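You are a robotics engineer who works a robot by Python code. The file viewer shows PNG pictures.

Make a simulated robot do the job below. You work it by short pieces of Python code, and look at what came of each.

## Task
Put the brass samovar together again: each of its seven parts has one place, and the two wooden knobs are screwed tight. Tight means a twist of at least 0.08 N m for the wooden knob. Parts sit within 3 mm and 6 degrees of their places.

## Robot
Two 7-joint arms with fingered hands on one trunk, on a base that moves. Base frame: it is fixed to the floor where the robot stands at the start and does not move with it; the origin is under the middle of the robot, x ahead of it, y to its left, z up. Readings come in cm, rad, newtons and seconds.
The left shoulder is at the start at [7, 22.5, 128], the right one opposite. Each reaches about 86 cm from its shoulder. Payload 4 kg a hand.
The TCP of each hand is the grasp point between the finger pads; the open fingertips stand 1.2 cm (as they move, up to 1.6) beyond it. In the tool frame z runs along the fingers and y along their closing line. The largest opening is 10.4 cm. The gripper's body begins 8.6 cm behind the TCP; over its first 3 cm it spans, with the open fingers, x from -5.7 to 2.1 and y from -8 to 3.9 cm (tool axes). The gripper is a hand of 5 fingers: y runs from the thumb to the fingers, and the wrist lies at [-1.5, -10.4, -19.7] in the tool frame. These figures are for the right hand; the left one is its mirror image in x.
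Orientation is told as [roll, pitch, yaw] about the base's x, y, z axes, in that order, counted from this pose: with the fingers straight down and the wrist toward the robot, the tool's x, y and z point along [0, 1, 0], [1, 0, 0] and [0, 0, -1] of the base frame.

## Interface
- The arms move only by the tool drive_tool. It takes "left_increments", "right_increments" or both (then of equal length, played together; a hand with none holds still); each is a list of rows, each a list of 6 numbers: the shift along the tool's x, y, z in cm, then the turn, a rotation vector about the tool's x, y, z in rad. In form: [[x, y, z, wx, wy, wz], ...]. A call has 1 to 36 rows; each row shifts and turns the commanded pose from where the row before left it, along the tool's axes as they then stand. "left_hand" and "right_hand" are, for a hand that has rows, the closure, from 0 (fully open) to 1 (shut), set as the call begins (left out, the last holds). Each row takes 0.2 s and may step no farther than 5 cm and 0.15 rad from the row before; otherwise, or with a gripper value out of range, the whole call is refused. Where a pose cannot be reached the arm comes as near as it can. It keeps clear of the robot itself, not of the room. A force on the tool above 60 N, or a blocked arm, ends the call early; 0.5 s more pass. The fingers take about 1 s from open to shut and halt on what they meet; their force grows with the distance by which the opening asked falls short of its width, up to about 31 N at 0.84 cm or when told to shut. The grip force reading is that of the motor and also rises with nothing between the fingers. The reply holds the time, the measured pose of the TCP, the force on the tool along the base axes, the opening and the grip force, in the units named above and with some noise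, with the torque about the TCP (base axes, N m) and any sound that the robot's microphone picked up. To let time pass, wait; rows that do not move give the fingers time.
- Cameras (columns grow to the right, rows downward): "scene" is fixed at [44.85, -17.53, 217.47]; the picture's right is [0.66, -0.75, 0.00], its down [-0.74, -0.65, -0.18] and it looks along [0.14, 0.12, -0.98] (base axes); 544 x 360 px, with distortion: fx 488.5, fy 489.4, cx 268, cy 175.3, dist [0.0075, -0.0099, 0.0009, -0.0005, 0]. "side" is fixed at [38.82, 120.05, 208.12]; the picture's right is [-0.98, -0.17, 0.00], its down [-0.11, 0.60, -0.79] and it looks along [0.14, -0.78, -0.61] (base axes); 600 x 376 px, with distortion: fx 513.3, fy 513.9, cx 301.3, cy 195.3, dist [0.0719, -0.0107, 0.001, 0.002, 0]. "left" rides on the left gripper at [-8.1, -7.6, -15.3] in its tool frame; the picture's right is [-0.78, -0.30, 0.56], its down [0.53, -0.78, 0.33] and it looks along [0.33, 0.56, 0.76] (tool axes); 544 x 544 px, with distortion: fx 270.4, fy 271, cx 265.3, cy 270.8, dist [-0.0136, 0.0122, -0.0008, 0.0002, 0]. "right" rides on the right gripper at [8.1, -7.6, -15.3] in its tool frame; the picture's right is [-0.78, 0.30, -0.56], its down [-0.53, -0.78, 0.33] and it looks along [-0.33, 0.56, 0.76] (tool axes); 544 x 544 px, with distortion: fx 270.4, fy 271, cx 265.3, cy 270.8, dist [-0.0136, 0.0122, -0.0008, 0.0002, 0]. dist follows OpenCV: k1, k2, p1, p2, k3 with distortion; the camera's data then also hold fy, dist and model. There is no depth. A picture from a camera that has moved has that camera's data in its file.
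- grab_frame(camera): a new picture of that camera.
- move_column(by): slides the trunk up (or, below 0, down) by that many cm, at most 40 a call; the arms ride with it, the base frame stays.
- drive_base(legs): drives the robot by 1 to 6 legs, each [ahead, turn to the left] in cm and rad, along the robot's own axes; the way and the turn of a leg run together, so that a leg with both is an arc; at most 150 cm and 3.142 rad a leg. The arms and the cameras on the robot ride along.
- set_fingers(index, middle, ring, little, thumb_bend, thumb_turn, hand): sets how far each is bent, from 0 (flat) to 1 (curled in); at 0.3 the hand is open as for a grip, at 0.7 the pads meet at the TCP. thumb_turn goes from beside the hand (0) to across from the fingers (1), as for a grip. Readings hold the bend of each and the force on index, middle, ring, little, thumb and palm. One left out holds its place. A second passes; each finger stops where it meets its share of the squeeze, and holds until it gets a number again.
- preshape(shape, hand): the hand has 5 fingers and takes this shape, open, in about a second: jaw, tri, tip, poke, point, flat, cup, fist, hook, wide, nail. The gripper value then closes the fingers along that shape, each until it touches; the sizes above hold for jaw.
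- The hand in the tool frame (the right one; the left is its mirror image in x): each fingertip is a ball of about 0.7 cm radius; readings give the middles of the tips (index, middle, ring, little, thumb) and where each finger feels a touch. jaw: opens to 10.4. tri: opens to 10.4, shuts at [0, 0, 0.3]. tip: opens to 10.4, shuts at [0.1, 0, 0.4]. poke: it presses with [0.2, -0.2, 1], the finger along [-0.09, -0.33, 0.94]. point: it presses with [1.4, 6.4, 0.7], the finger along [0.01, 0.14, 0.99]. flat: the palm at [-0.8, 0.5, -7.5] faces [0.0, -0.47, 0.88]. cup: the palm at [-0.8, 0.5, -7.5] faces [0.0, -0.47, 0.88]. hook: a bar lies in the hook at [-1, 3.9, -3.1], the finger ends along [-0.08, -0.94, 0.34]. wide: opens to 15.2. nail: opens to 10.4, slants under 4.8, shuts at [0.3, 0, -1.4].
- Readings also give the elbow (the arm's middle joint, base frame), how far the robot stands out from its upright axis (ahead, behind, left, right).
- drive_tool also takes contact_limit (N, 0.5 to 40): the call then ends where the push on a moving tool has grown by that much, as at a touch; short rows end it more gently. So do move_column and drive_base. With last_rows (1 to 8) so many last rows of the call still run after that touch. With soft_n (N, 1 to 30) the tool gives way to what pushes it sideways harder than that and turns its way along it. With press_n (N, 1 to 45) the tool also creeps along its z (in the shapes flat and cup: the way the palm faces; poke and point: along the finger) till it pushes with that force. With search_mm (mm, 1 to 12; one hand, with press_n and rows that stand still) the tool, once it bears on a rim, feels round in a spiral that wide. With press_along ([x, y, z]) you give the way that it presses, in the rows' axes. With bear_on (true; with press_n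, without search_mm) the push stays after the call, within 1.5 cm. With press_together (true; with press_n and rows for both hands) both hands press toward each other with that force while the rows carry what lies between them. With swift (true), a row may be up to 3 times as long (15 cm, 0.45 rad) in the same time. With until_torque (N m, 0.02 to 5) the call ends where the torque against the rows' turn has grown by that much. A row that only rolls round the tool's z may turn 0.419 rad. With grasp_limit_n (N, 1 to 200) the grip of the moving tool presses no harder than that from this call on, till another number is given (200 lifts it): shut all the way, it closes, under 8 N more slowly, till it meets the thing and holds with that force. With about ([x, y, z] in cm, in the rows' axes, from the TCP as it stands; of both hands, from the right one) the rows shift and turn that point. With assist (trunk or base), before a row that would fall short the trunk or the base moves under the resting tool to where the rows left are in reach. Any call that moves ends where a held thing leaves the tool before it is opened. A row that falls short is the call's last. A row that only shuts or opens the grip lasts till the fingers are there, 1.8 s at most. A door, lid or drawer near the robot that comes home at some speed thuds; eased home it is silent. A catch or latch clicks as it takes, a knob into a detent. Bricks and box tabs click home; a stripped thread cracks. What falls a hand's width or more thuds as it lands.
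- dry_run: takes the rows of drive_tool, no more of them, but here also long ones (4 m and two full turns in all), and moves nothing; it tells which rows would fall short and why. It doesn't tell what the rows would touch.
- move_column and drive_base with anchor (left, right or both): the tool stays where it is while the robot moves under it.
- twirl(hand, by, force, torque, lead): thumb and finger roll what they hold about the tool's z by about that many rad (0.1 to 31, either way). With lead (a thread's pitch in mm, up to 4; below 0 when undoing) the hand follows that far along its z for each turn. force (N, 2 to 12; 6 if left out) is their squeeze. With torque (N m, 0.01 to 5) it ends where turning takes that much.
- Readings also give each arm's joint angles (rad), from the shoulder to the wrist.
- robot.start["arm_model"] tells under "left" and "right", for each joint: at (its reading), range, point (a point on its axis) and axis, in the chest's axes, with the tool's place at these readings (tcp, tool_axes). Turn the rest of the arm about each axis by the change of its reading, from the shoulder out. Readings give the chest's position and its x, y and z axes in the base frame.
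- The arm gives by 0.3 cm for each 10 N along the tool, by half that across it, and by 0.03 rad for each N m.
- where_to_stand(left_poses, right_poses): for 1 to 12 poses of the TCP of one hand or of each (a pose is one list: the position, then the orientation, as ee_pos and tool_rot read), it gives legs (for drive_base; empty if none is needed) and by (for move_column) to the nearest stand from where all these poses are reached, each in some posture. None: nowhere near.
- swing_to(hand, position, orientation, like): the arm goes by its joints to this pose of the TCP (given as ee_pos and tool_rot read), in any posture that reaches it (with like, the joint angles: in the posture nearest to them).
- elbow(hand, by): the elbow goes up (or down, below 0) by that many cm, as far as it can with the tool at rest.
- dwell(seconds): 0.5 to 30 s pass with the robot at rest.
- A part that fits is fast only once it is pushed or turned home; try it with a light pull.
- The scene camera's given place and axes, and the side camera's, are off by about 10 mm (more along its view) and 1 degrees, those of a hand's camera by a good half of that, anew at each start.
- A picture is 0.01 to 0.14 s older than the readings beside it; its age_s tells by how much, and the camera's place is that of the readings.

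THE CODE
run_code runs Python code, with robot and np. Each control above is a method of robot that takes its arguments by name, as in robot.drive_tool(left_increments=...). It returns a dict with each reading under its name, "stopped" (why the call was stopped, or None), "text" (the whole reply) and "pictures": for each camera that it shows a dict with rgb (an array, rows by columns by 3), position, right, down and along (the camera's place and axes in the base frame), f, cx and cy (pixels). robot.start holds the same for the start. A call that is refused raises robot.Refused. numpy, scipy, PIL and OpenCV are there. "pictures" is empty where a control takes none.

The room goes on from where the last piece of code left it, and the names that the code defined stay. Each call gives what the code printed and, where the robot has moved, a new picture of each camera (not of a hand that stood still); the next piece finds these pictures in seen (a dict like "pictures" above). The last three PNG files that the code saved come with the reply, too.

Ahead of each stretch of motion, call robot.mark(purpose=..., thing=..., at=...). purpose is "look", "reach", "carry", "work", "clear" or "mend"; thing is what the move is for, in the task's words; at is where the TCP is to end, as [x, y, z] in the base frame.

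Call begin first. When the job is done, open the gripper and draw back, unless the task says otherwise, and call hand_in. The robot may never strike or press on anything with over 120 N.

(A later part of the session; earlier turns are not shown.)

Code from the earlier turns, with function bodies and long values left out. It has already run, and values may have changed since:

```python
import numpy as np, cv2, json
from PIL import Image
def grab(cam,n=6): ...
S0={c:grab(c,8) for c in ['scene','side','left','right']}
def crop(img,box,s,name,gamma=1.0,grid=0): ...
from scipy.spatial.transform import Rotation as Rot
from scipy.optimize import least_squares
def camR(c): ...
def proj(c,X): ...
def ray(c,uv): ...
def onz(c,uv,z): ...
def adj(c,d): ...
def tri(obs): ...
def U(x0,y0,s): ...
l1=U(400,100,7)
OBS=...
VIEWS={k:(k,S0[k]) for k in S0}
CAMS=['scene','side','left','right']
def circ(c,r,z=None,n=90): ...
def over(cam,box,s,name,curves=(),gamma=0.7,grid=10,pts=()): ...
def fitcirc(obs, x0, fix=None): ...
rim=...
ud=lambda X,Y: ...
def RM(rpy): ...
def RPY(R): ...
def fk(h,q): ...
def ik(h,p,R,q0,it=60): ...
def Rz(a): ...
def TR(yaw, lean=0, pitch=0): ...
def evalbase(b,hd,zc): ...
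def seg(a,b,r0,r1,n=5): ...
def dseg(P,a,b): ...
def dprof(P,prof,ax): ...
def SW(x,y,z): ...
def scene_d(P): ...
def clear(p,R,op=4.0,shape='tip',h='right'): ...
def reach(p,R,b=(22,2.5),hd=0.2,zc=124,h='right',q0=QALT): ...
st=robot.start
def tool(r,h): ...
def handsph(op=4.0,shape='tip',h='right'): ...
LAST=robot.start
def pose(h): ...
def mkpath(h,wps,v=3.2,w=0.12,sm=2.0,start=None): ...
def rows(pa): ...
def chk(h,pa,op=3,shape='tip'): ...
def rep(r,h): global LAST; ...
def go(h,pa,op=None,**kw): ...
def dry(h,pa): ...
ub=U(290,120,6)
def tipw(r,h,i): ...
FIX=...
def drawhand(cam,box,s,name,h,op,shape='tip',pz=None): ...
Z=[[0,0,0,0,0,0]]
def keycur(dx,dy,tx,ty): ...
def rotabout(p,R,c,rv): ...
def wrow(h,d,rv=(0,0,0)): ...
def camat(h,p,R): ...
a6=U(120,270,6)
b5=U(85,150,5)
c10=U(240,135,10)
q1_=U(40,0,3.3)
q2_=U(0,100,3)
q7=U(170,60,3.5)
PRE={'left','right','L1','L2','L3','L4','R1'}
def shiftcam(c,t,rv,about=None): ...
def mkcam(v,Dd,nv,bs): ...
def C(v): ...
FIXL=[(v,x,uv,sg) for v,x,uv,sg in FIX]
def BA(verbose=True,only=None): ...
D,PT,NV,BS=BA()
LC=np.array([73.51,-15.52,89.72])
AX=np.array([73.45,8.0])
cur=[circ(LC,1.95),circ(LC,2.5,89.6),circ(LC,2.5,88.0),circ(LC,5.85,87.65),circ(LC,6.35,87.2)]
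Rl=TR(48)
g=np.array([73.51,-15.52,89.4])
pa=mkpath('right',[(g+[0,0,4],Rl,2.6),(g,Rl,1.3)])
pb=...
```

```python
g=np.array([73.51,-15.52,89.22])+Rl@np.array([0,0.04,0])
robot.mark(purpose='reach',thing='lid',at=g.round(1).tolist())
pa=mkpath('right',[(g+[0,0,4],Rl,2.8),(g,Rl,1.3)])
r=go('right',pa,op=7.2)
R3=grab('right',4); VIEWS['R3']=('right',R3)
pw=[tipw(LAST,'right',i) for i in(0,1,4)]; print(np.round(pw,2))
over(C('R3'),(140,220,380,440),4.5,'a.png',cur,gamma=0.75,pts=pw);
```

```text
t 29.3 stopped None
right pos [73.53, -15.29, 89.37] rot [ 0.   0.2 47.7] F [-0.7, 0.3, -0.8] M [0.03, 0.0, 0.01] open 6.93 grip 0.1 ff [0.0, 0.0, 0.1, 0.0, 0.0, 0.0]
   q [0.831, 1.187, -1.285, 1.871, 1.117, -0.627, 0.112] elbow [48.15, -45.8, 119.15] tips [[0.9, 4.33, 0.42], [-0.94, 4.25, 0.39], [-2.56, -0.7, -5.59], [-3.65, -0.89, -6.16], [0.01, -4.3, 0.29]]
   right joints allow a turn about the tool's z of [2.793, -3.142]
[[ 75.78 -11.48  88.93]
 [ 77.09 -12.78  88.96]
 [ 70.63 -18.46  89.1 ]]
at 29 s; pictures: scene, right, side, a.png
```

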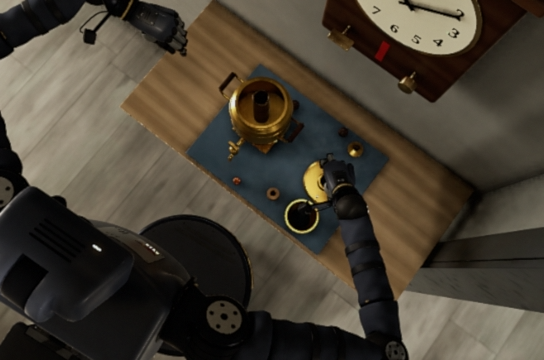

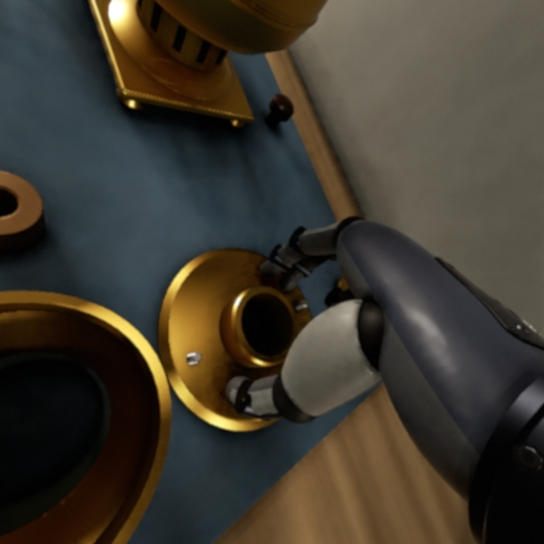

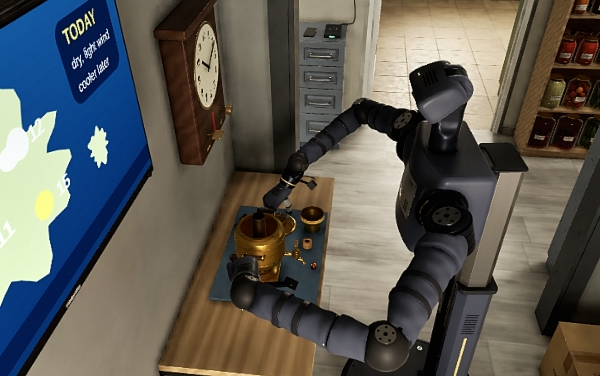

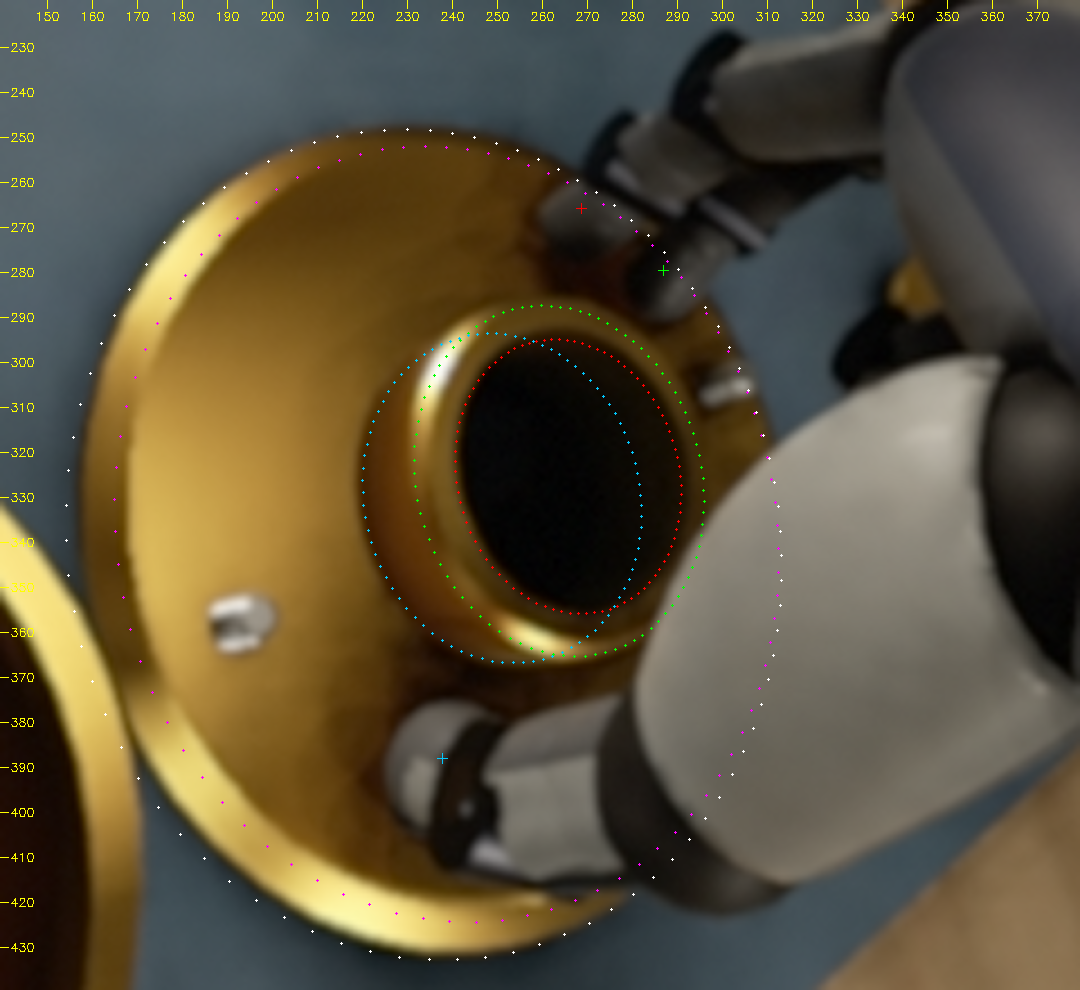

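```python
r=go('right',[wrow('right',[0.0,-0.17,-0.2])]+Z*4,op=0,grasp_limit_n=16)
R4=grab('right',4); VIEWS['R4']=('right',R4); stLid=LAST
pw=[tipw(LAST,'right',i) for i in(0,1,4)]; print(np.round(pw,2))
over(C('R4'),(140,220,380,440),4.5,'a.png',cur,gamma=0.75,pts=pw);
```

```text
t 30.8 stopped None
right pos [73.61, -15.3, 89.19] rot [-0.1 -0.1 47.7] F [0.8, 0.1, 2.2] M [0.05, -0.06, 0.0] open 4.7 grip 16.5 ff [1.9, 3.2, 0.0, 0.0, 2.6, 0.0]
   q [0.827, 1.187, -1.285, 1.866, 1.117, -0.618, 0.106] elbow [48.15, -45.8, 119.15] tips [[0.95, 2.89, 0.43], [-0.93, 2.89, 0.46], [-2.56, -0.7, -5.59], [-3.65, -0.89, -6.16], [-0.01, -3.34, 0.24]]
   left_mean force [-0.07, -0.18, 0.0]
   right_mean force [0.9, 0.51, 1.77]
   right_touch [[1.03, 2.8, 0.86], [-1.03, 2.6, 0.83], None, None, [0.0, -2.73, 0.26]]
   right joints allow a turn about the tool's z of [2.793, -3.142]
[[ 74.85 -12.52  88.76]
 [ 76.24 -13.79  88.73]
 [ 71.37 -17.78  88.95]]
at 31 s; pictures: scene, right, side, a.png
```

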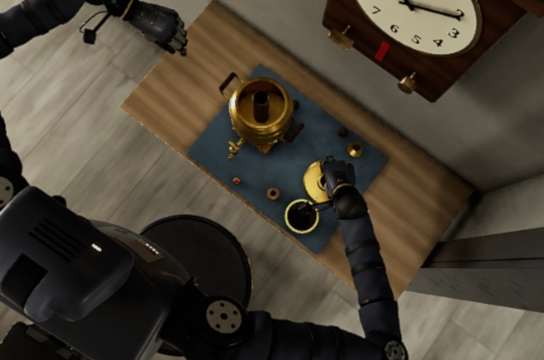

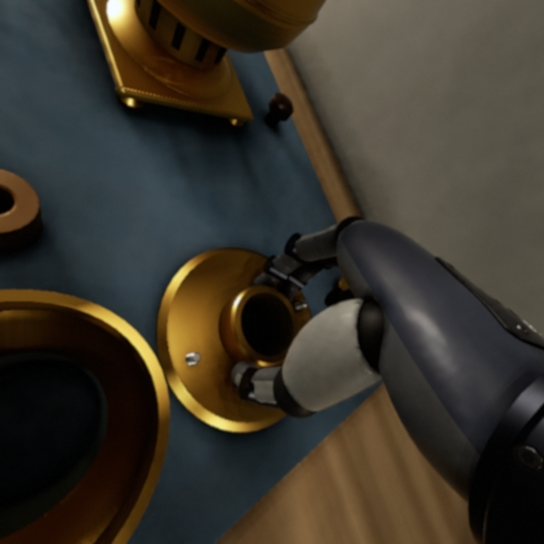

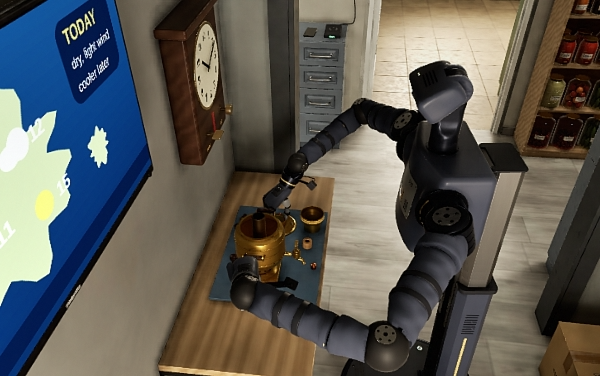

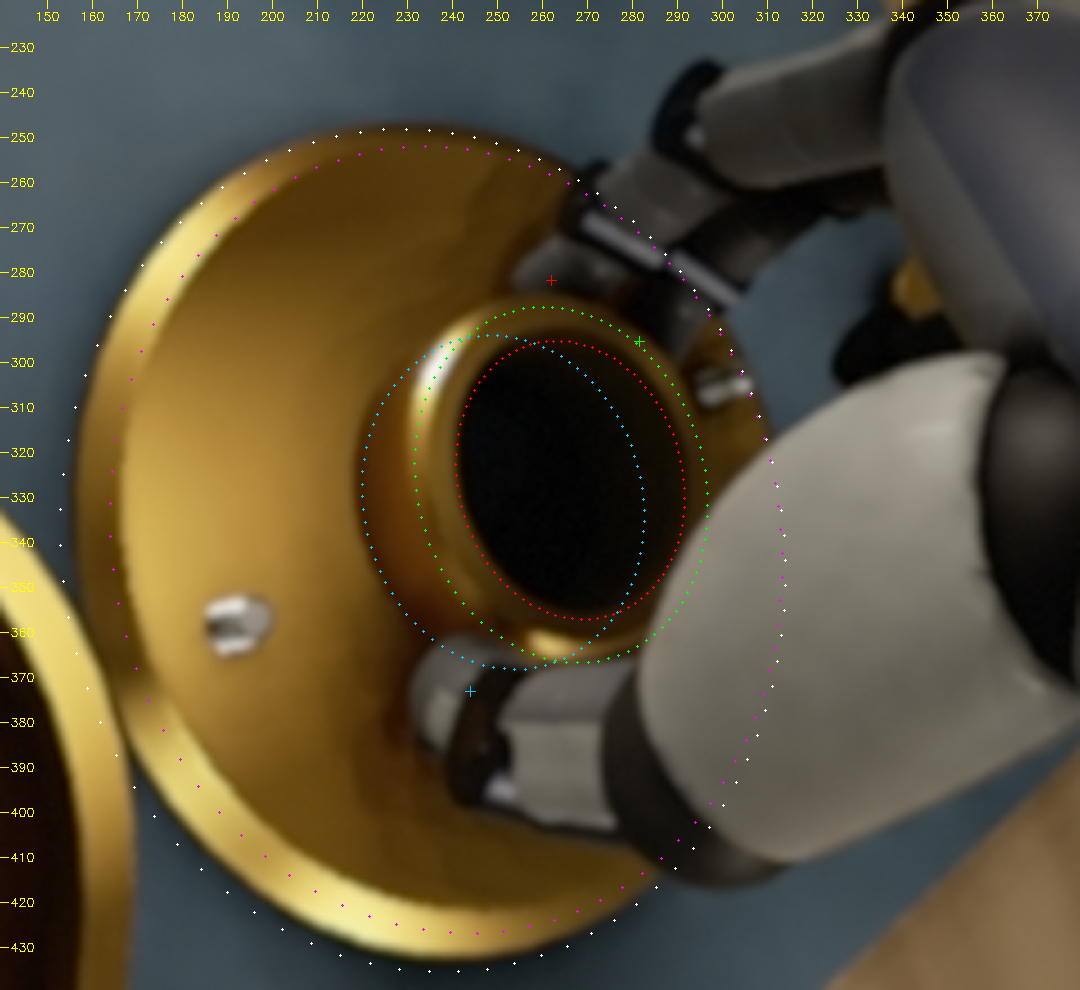

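```python
robot.mark(purpose='carry',thing='lid',at=[73.5,8.2,108.8])
p,R=pose('right')
pa=mkpath('right',[(p+[0,0,0.6],R,0.4),(p+[0,0,4],R,1.5)],sm=1.5); pa=[pa[0]]+pa
r=go('right',pa)
R5=grab('right',4); VIEWS['R5']=('right',R5)
p5,R5_=pose('right'); pL_,RL_=tool(stLid,'right')
tf=lambda X:(X-pL_)@RL_@R5_.T+p5
over(C('R5'),(140,220,380,440),4.5,'a.png',[tf(c) for c in cur],gamma=0.75);
```

```text
t 32.6 stopped None
right pos [73.5, -15.66, 92.9] rot [-0.1  0.2 48.1] F [0.6, 0.1, -2.7] M [0.0, 0.02, 0.01] open 4.27 grip 15.9 ff [7.6, 7.4, 0.0, 0.0, 14.8, 0.0]
   q [0.878, 1.234, -1.248, 1.932, 1.189, -0.693, 0.087] elbow [47.51, -46.57, 120.63] tips [[0.94, 2.84, 0.43], [-0.89, 2.75, 0.39], [-2.5, -0.39, -6.61], [-3.67, -0.55, -6.96], [0.04, -3.14, 0.29]]
   right_touch [[0.78, 2.42, 0.39], [-0.77, 2.42, 0.35], None, None, [-0.13, -2.77, 0.29]]
   right joints allow a turn about the tool's z of [2.618, -3.142]
at 33 s; pictures: scene, right, side, a.png
```

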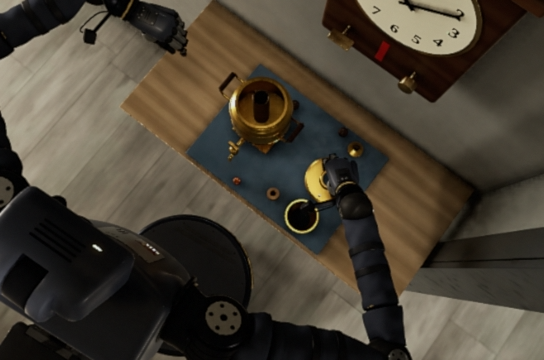

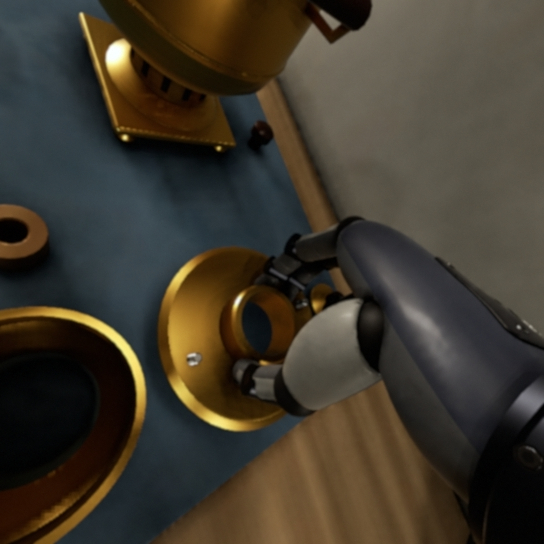

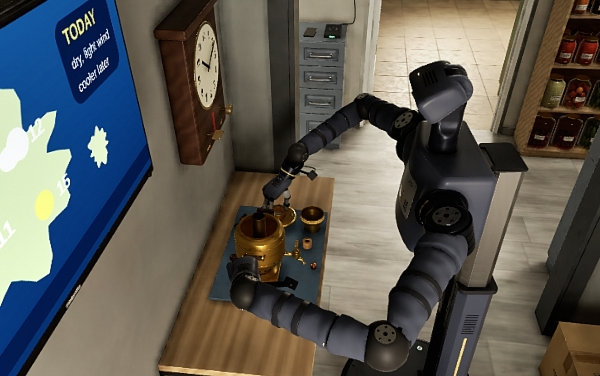

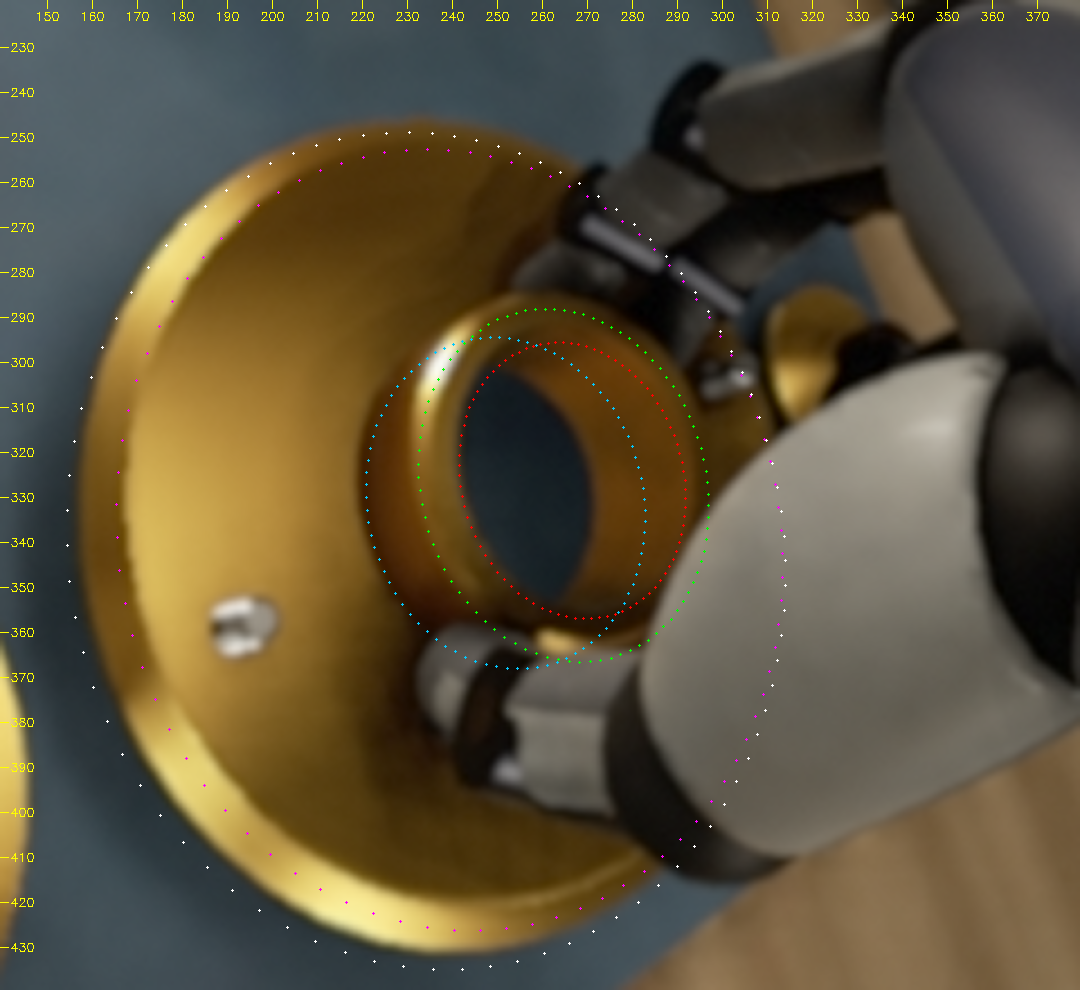

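```python
Rl2=TR(44.5)
h0=np.array([73.45,8.0,114.0])+Rl2@np.array([0,0.12,0])
pa=mkpath('right',[([73.5,-14,108],TR(47),3.4),([73.5,-6,115.5],Rl2,3.4),(h0+[0,-2,1.2],Rl2,3.0),(h0,Rl2,1.2)],sm=2.5)
chk('right',pa,4.5,'tri')
print(min(min(v.min() for k,v in scene_d(circ(p-[0,0,2.25],6.4)).items() if k in('body','handle')) for p,R in pa))
r=go('right',pa)
R6=grab('right',6); VIEWS['R6']=('right',R6); L8=grab('left',6); VIEWS['L8']=('left',L8); NV['L8']=NV['L7']
p5,R5_=pose('right')
sam=[circ(np.r_[AX,110.8],1.85),circ(np.r_[AX,106.95],5.48),circ(np.r_[AX,106.95],6.15)]
over(C('R6'),(110,220,380,460),4,'a.png',[tf(c) for c in cur[:1]+cur[4:]]+sam,gamma=0.7)
over(C('L8'),(200,80,340,225),7,'b.png',[tf(c) for c in cur[:1]+cur[4:]]+sam,gamma=0.7);
```

```text
17 rows; clearance {'body': 2.4, 'handle': 6.6, 'tap': 17.1, 'wall': 14.8, 'clock': 8.4, 'door': 17.6, 'table': 5.2, 'crown': 5.0}
2.2309040496895327
t 34.1 stopped stopped in row 6 (right hand): the held thing left the tool; the commanded pose is now the measured one
right pos [73.54, -14.38, 103.56] rot [ 0.  -0.1 47.2] F [0.5, -0.7, -0.2] M [-0.01, 0.04, -0.03] open 1.41 grip 0.1 ff [0.0, 0.1, 0.0, 0.0, 0.0, 0.0]
   q [1.054, 1.272, -1.14, 2.053, 1.319, -0.941, 0.152] elbow [47.94, -47.16, 123.31] tips [[0.85, 1.47, 0.41], [-1.0, 1.33, 0.39], [-2.54, -0.73, -5.59], [-3.57, -0.83, -6.38], [0.0, -1.43, 0.34]]
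   right joints allow a turn about the tool's z of [2.618, -3.142]
   heard thud
   stopped in row 6 (right hand) the held thing left the tool; the commanded pose is now the measured one
at 35 s; pictures: scene, right, side, a.png, b.png
```

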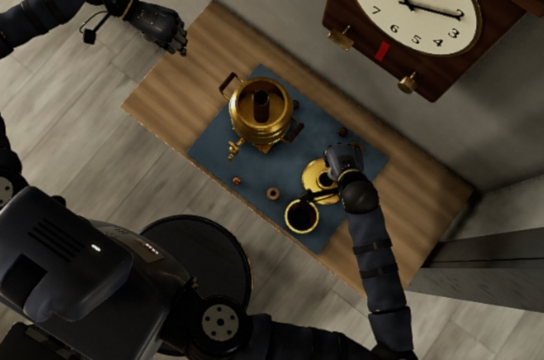

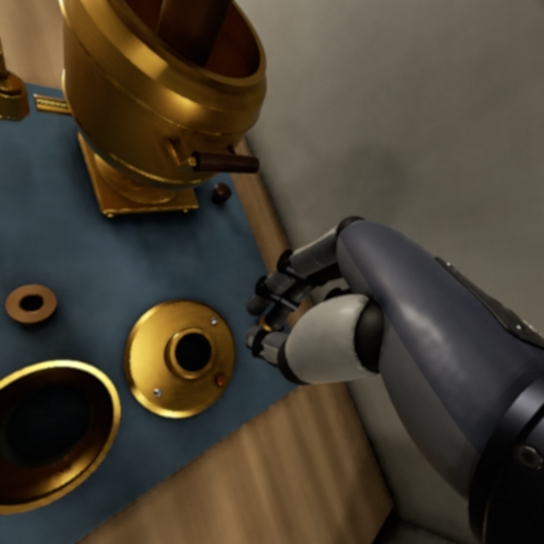

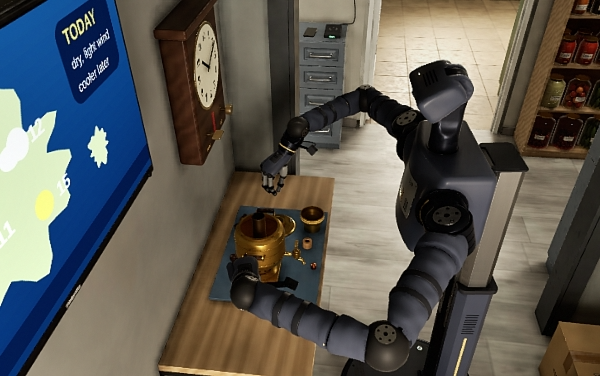

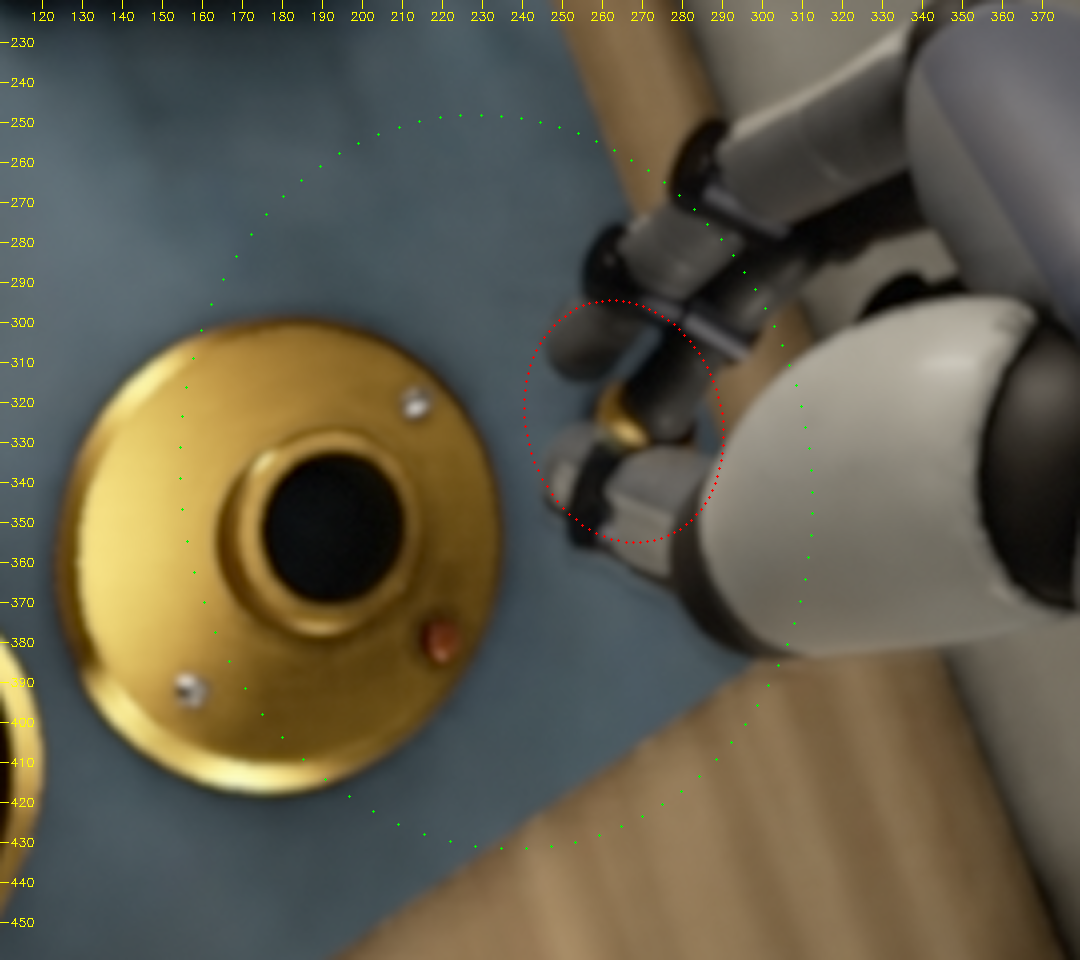

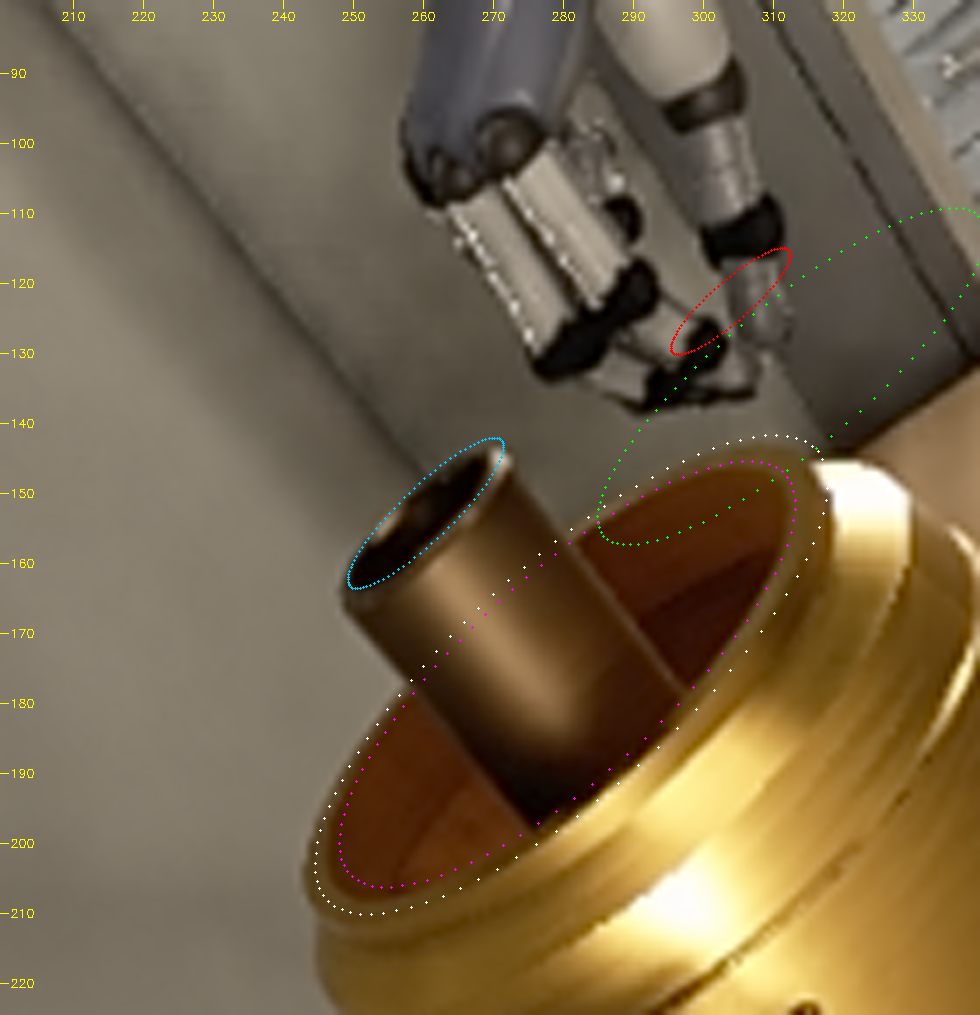

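```python
print(r['text'][:1500])
sc2=grab('scene',8); sd2=grab('side',8)
a=crop(S0['scene']['rgb'],(255,140,375,245),5,None,0.7,10); b=crop(sc2['rgb'],(255,140,375,245),5,None,0.7,10)
Image.fromarray(np.hstack([a,b])).save('a.png')
a=crop(S0['side']['rgb'],(265,195,335,255),8,None,0.7,10); b=crop(sd2['rgb'],(265,195,335,255),8,None,0.7,10)
Image.fromarray(np.hstack([a,b])).save('b.png')
CR=np.array([61.34,-16.39,93.69])
cc=[circ(CR,4.5),circ(CR,4.0)]
a=over(C('R5'),(0,280,200,544),3,None,cc); b=over(C('R6'),(0,280,200,544),3,None,cc)
Image.fromarray(np.hstack([a,b])).save('c.png')
```

```text
clock: 34.1
left_ee_pos: [69.66, 31.38, 108.14]
left_tool_rot: [-0.002, -0.348, -1.222]
left_wrist_force: [-0.5, 0.4, 0.5]
left_moment: [-0.04, 0.03, -0.01]
left_opening: 1.72
left_grip_force: 0.1
left_shape: tip
left_bend: [0.63, 0.93, 0.95, 0.96, 0.64, 1.0]
left_finger forces: [0.0, 0.1, 0.1, 0.0, 0.1, 0.0]
left_fingertips: [[-0.05, 1.63, 0.36], [0.77, -0.31, -4.65], [2.48, -0.66, -5.53], [3.73, -0.84, -6.19], [0.01, -1.62, 0.32]]
left_joint angles: [1.279, 1.016, -1.314, 1.564, 2.29, -1.021, -1.15]
left_elbow: [35.04, 55.59, 123.39]
right_ee_pos: [73.54, -14.38, 103.56]
right_tool_rot: [0.0, -0.002, 0.824]
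right_wrist_force: [0.5, -0.7, -0.2]
right_moment: [-0.01, 0.04, -0.03]
right_opening: 1.41
right_grip_force: 0.1
right_shape: tri
right_bend: [0.64, 0.65, 0.95, 0.97, 0.65, 1.0]
right_finger forces: [0.0, 0.1, 0.0, 0.0, 0.0, 0.0]
right_fingertips: [[0.85, 1.47, 0.41], [-1.0, 1.33, 0.39], [-2.54, -0.73, -5.59], [-3.57, -0.83, -6.38], [0.0, -1.43, 0.34]]
right_joint angles: [1.054, 1.272, -1.14, 2.053, 1.319, -0.941, 0.152]
right_elbow: [47.94, -47.16, 123.31]
right joints allow a turn about the tool's z of: [2.618, -3.142]
trunk travel left (down, up): [-77.8, 16.2]
robot x, y, heading: [19.84, 2.21, 0.195]
stands out: [60.3, 27.0, 56.6, 60.9]
chest position: [20.34, 1.91, 128.34]
chest axes: [[0.9805, 0.1966, -0.0005], [-0.1966, 0.9805, 0.0006], [0.0006, -0.0005, 1.0]]
heard: thud
stopped in row 6 (right hand): the held thing left the tool; the commanded pose is now the
at 35 s; pictures: a.png, b.png, c.png
```

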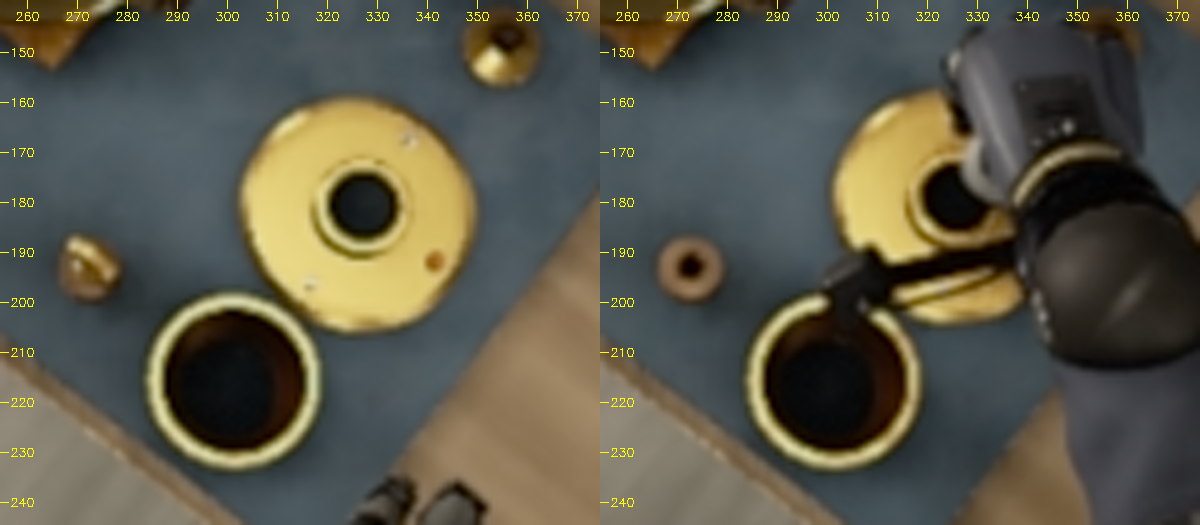

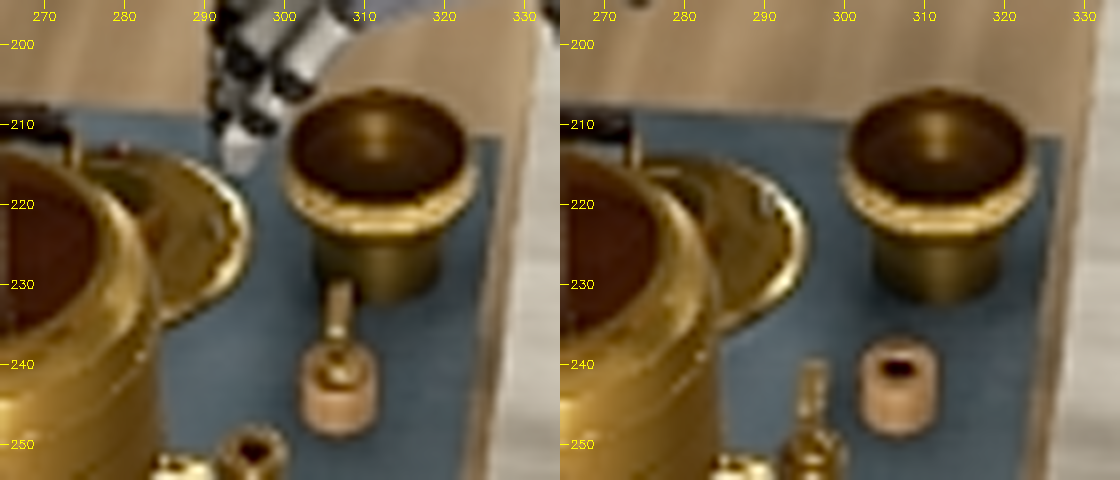

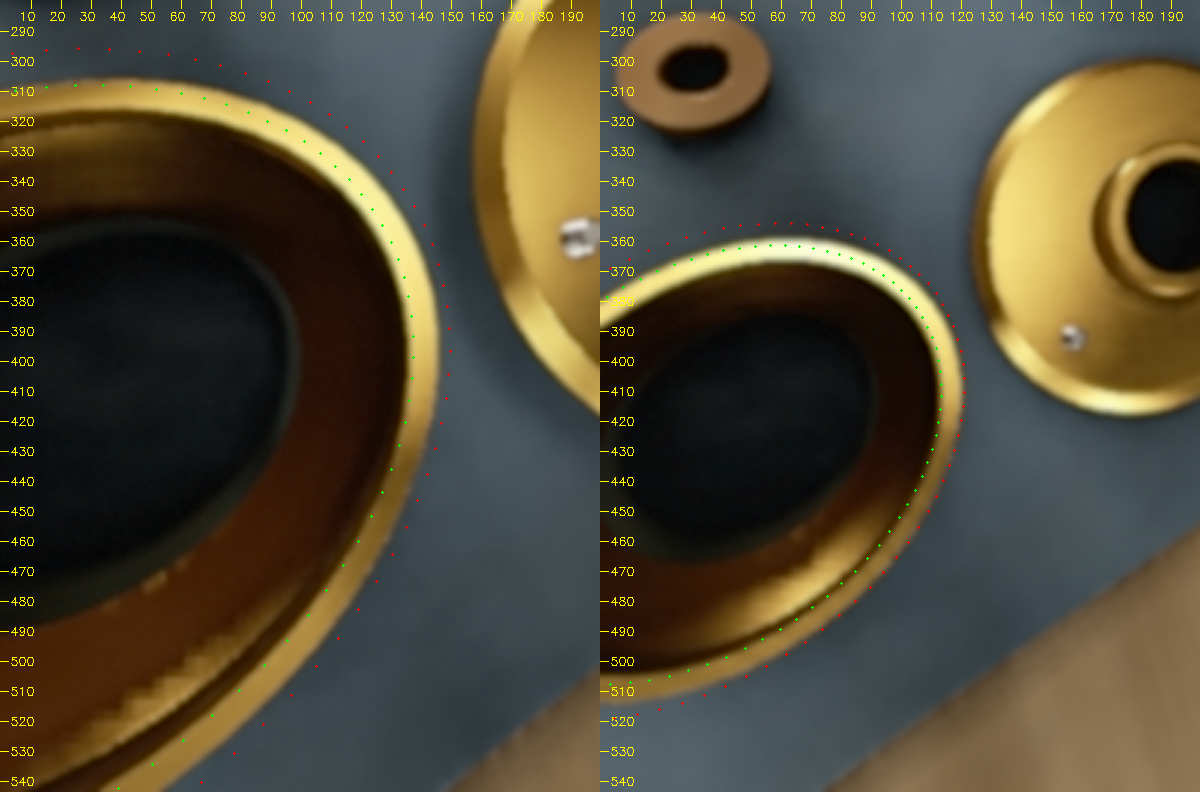

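```python
u=U(110,220,4); c=C('R6')
old=C('R2')
def rel(uv_new,uv_old,z,ref): return onz(c,uv_new,z)-onz(old,uv_old,z)+ref
LC2=rel(u(333,527),a6(465,369),89.72,LC)
sN=onz(c,u(190,690),88.25); sF=onz(c,u(415,403),88.25); pn=onz(c,u(441,639),88.2)
print(LC2,sN,sF,pn,np.degrees(np.arctan2(*(sF-sN)[[1,0]])))
cur2=[cc_+LC2-LC for cc_ in cur]
over(c,(110,280,260,430),6,'a.png',cur2)
LY=np.degrees(np.arctan2(*(sF-sN)[[1,0]]))
for yw in(LY+41,LY+35,LY-41):
    print(yw,clear(LC2-[0,0,.45],TR(yw),7,'tri'))
```

```text
[ 73.65541693 -14.98508322  89.72      ] [ 69.66724799 -17.67058868  88.25      ] [ 77.5634388  -12.32732108  88.25      ] [ 76.39481638 -18.95223926  88.2       ] 34.08579034058143
75.08579034058144 {'body': 9.9, 'handle': 9.8, 'tap': 17.7, 'wall': 16.2, 'clock': 19.2, 'door': 16.4, 'table': 1.6, 'crown': 5.9}
69.08579034058144 {'body': 10.0, 'handle': 9.8, 'tap': 18.0, 'wall': 16.1, 'clock': 20.0, 'door': 16.6, 'table': 1.6, 'crown': 5.5}
-6.914209659418567 {'body': 5.6, 'handle': 2.8, 'tap': 12.3, 'wall': 16.6, 'clock': 26.6, 'door': 24.9, 'table': 1.6, 'crown': 3.2}
at 35 s; pictures: a.png
```

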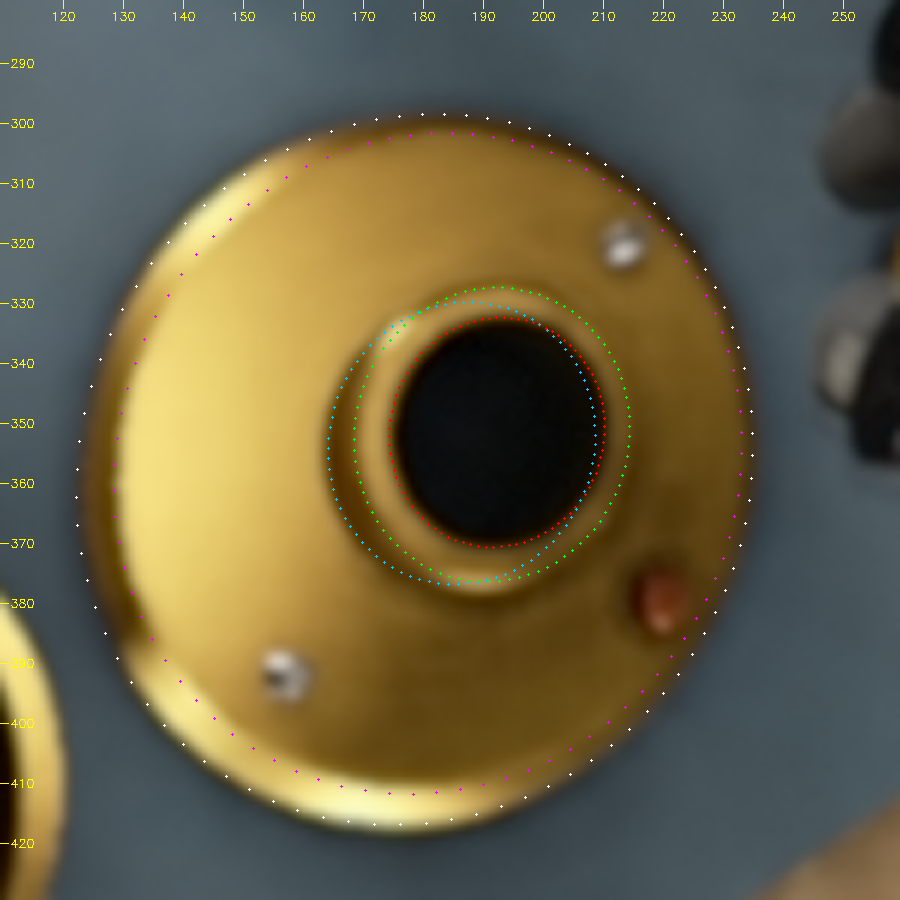

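```python
Rl=TR(75)
g=np.array([LC2[0],LC2[1],89.2])+Rl@np.array([0,0.12,0])
robot.mark(purpose='mend',thing='lid',at=g.round(1).tolist())
pa=mkpath('right',[(g+[0,0,4],Rl,2.6),(g,Rl,1.2)])
r=go('right',pa,op=7.2)
p,R=pose('right'); e=g-p; print('err',e.round(2))
R7=grab('right',4); VIEWS['R7']=('right',R7)
pw=[tipw(LAST,'right',i) for i in(0,1,4)]; print(np.round(pw,2))
over(C('R7'),(140,220,380,440),4.5,'a.png',cur2,gamma=0.75,pts=pw);
```

```text
t 36.9 stopped None
right pos [73.76, -14.99, 89.2] rot [ 0.  0. 75.] F [-0.1, -0.3, -0.3] M [0.0, -0.02, -0.03] open 7.34 grip 0.0 ff [0.0, 0.1, 0.1, 0.0, 0.0, 0.0]
   q [0.857, 1.114, -1.236, 1.681, 1.695, -0.778, -0.798] elbow [49.44, -44.51, 118.01] tips [[0.94, 4.37, 0.4], [-0.89, 4.37, 0.35], [-2.54, -0.73, -5.59], [-3.62, -0.74, -6.2], [-0.09, -4.27, 0.33]]
   right joints allow a turn about the tool's z of [3.142, -2.618]
err [-0.07  0.12  0.  ]
[[ 73.98 -10.53  88.8 ]
 [ 75.75 -11.    88.85]
 [ 72.74 -19.14  88.87]]
at 37 s; pictures: scene, right, side, a.png
```

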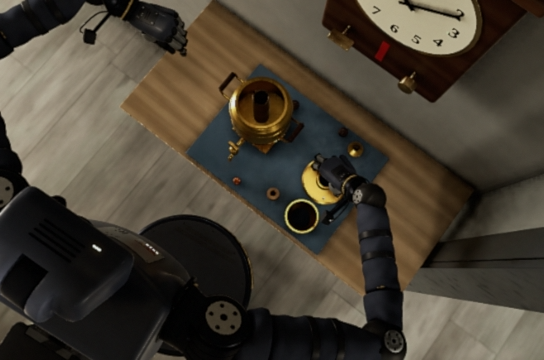

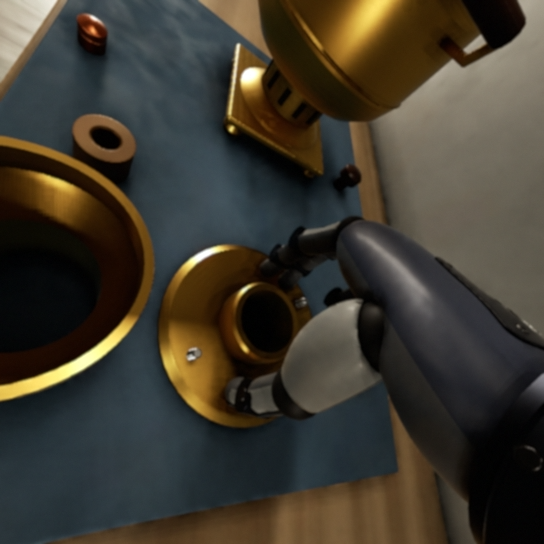

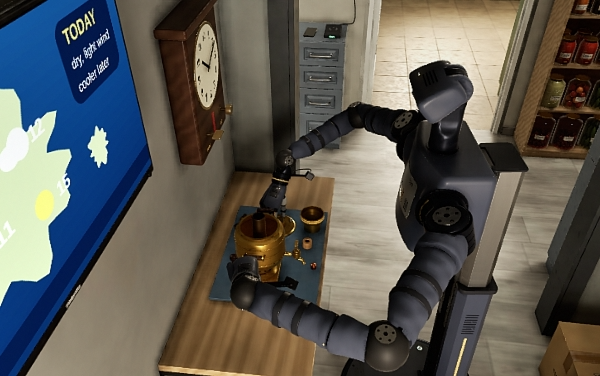

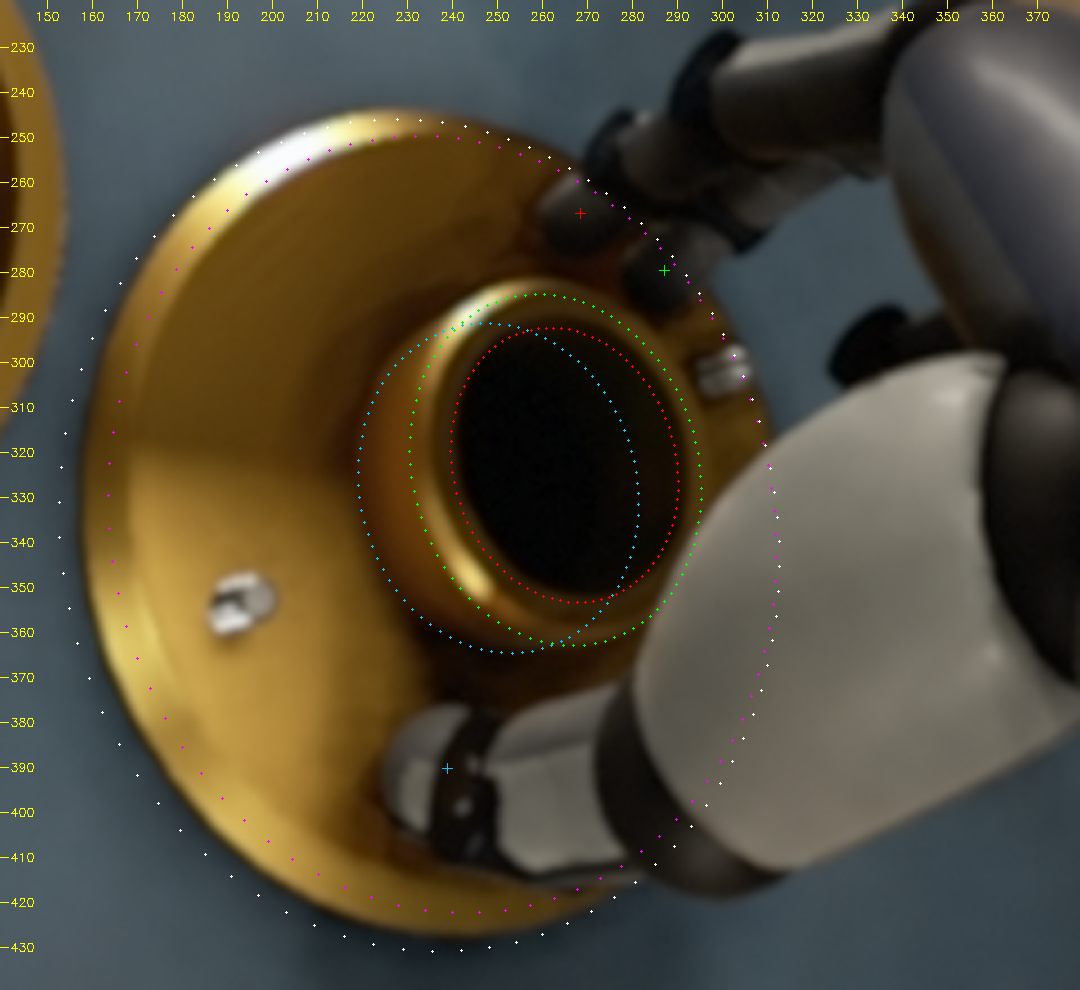

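```python
r=go('right',[[0,0.16,-0.03,0,0,0]]+Z*7,op=0,grasp_limit_n=20)
print(r['right_bend'])
R8=grab('right',4); VIEWS['R8']=('right',R8); stLid=LAST
p,R=pose('right')
pa=mkpath('right',[(p+[0,0,0.5],R,0.4),(p+[0,0,3],R,1.2)],sm=2)
r=go('right',pa); print(r['right_bend'])
R9=grab('right',4); VIEWS['R9']=('right',R9)
def shift_between(A,B,box):
    x0,y0,x1,y1=box; g=lambda c:np.ascontiguousarray(c['rgb'].mean(2)).astype(np.float32)
    a=cv2.resize(g(A)[y0:y1,x0:x1],None,fx=4,fy=4,interpolation=cv2.INTER_CUBIC); m=6
    b=cv2.resize(g(B)[y0-m:y1+m,x0-m:x1+m],None,fx=4,fy=4,interpolation=cv2.INTER_CUBIC)
    s=cv2.matchTemplate(b,a,cv2.TM_CCOEFF_NORMED); j,i=np.unravel_index(s.argmax(),s.shape)
    return (i/4-m,j/4-m,round(float(s.max()),2))
print(shift_between(R8,R9,(182,342,206,366)),shift_between(R8,R9,(228,285,255,340)))
a=crop(R8['rgb'],(150,230,330,440),3,None,0.7,10); b=crop(R9['rgb'],(150,230,330,440),3,None,0.7,10)
Image.fromarray(np.hstack([a,b])).save('a.png')
```

```text
t 39.0 stopped None
right pos [73.69, -14.82, 89.25] rot [ 0.   0.  74.9] F [0.6, 1.2, 0.2] M [-0.01, 0.0, -0.06] open 4.15 grip 20.1 ff [9.5, 8.7, 0.0, 0.1, 18.7, 0.0]
   q [0.857, 1.11, -1.236, 1.681, 1.689, -0.778, -0.791] elbow [49.66, -44.42, 117.91] tips [[1.02, 2.79, 0.4], [-0.91, 2.69, 0.41], [-2.58, -0.67, -6.03], [-3.6, -0.67, -6.61], [0.12, -3.12, 0.22]]
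   left_mean force [-0.21, -0.1, -0.16]
   right_mean force [0.05, 0.38, 0.04]
   right_touch [[0.75, 2.3, 0.48], [-0.67, 2.27, 0.35], None, None, [0.05, -2.73, 0.22]]
   right joints allow a turn about the tool's z of [3.142, -2.618]
[0.54, 0.55, 0.98, 0.99, 0.55, 1.0]
t 40.6 stopped None
right pos [73.72, -14.67, 92.21] rot [ 0.  0. 75.] F [-0.3, 0.4, -2.9] M [-0.01, 0.0, 0.01] open 4.04 grip 19.9 ff [9.1, 9.5, 0.0, 0.1, 18.9, 0.0]
   q [0.897, 1.141, -1.211, 1.735, 1.689, -0.833, -0.74] elbow [49.74, -44.95, 119.07] tips [[0.88, 2.74, 0.46], [-1.03, 2.7, 0.4], [-2.52, -0.49, -6.5], [-3.67, -0.57, -6.97], [-0.08, -3.12, 0.35]]
   right_touch [[0.84, 2.29, 0.38], [-0.67, 2.29, 0.36], None, None, [-0.14, -2.68, 0.27]]
   right joints allow a turn about the tool's z of [3.142, -2.618]
[0.54, 0.55, 1.0, 1.0, 0.55, 1.0]
(np.float64(1.75), np.float64(3.0), 0.97) (np.float64(0.25), np.float64(1.0), 0.98)
at 41 s; pictures: scene, right, side, a.png
```

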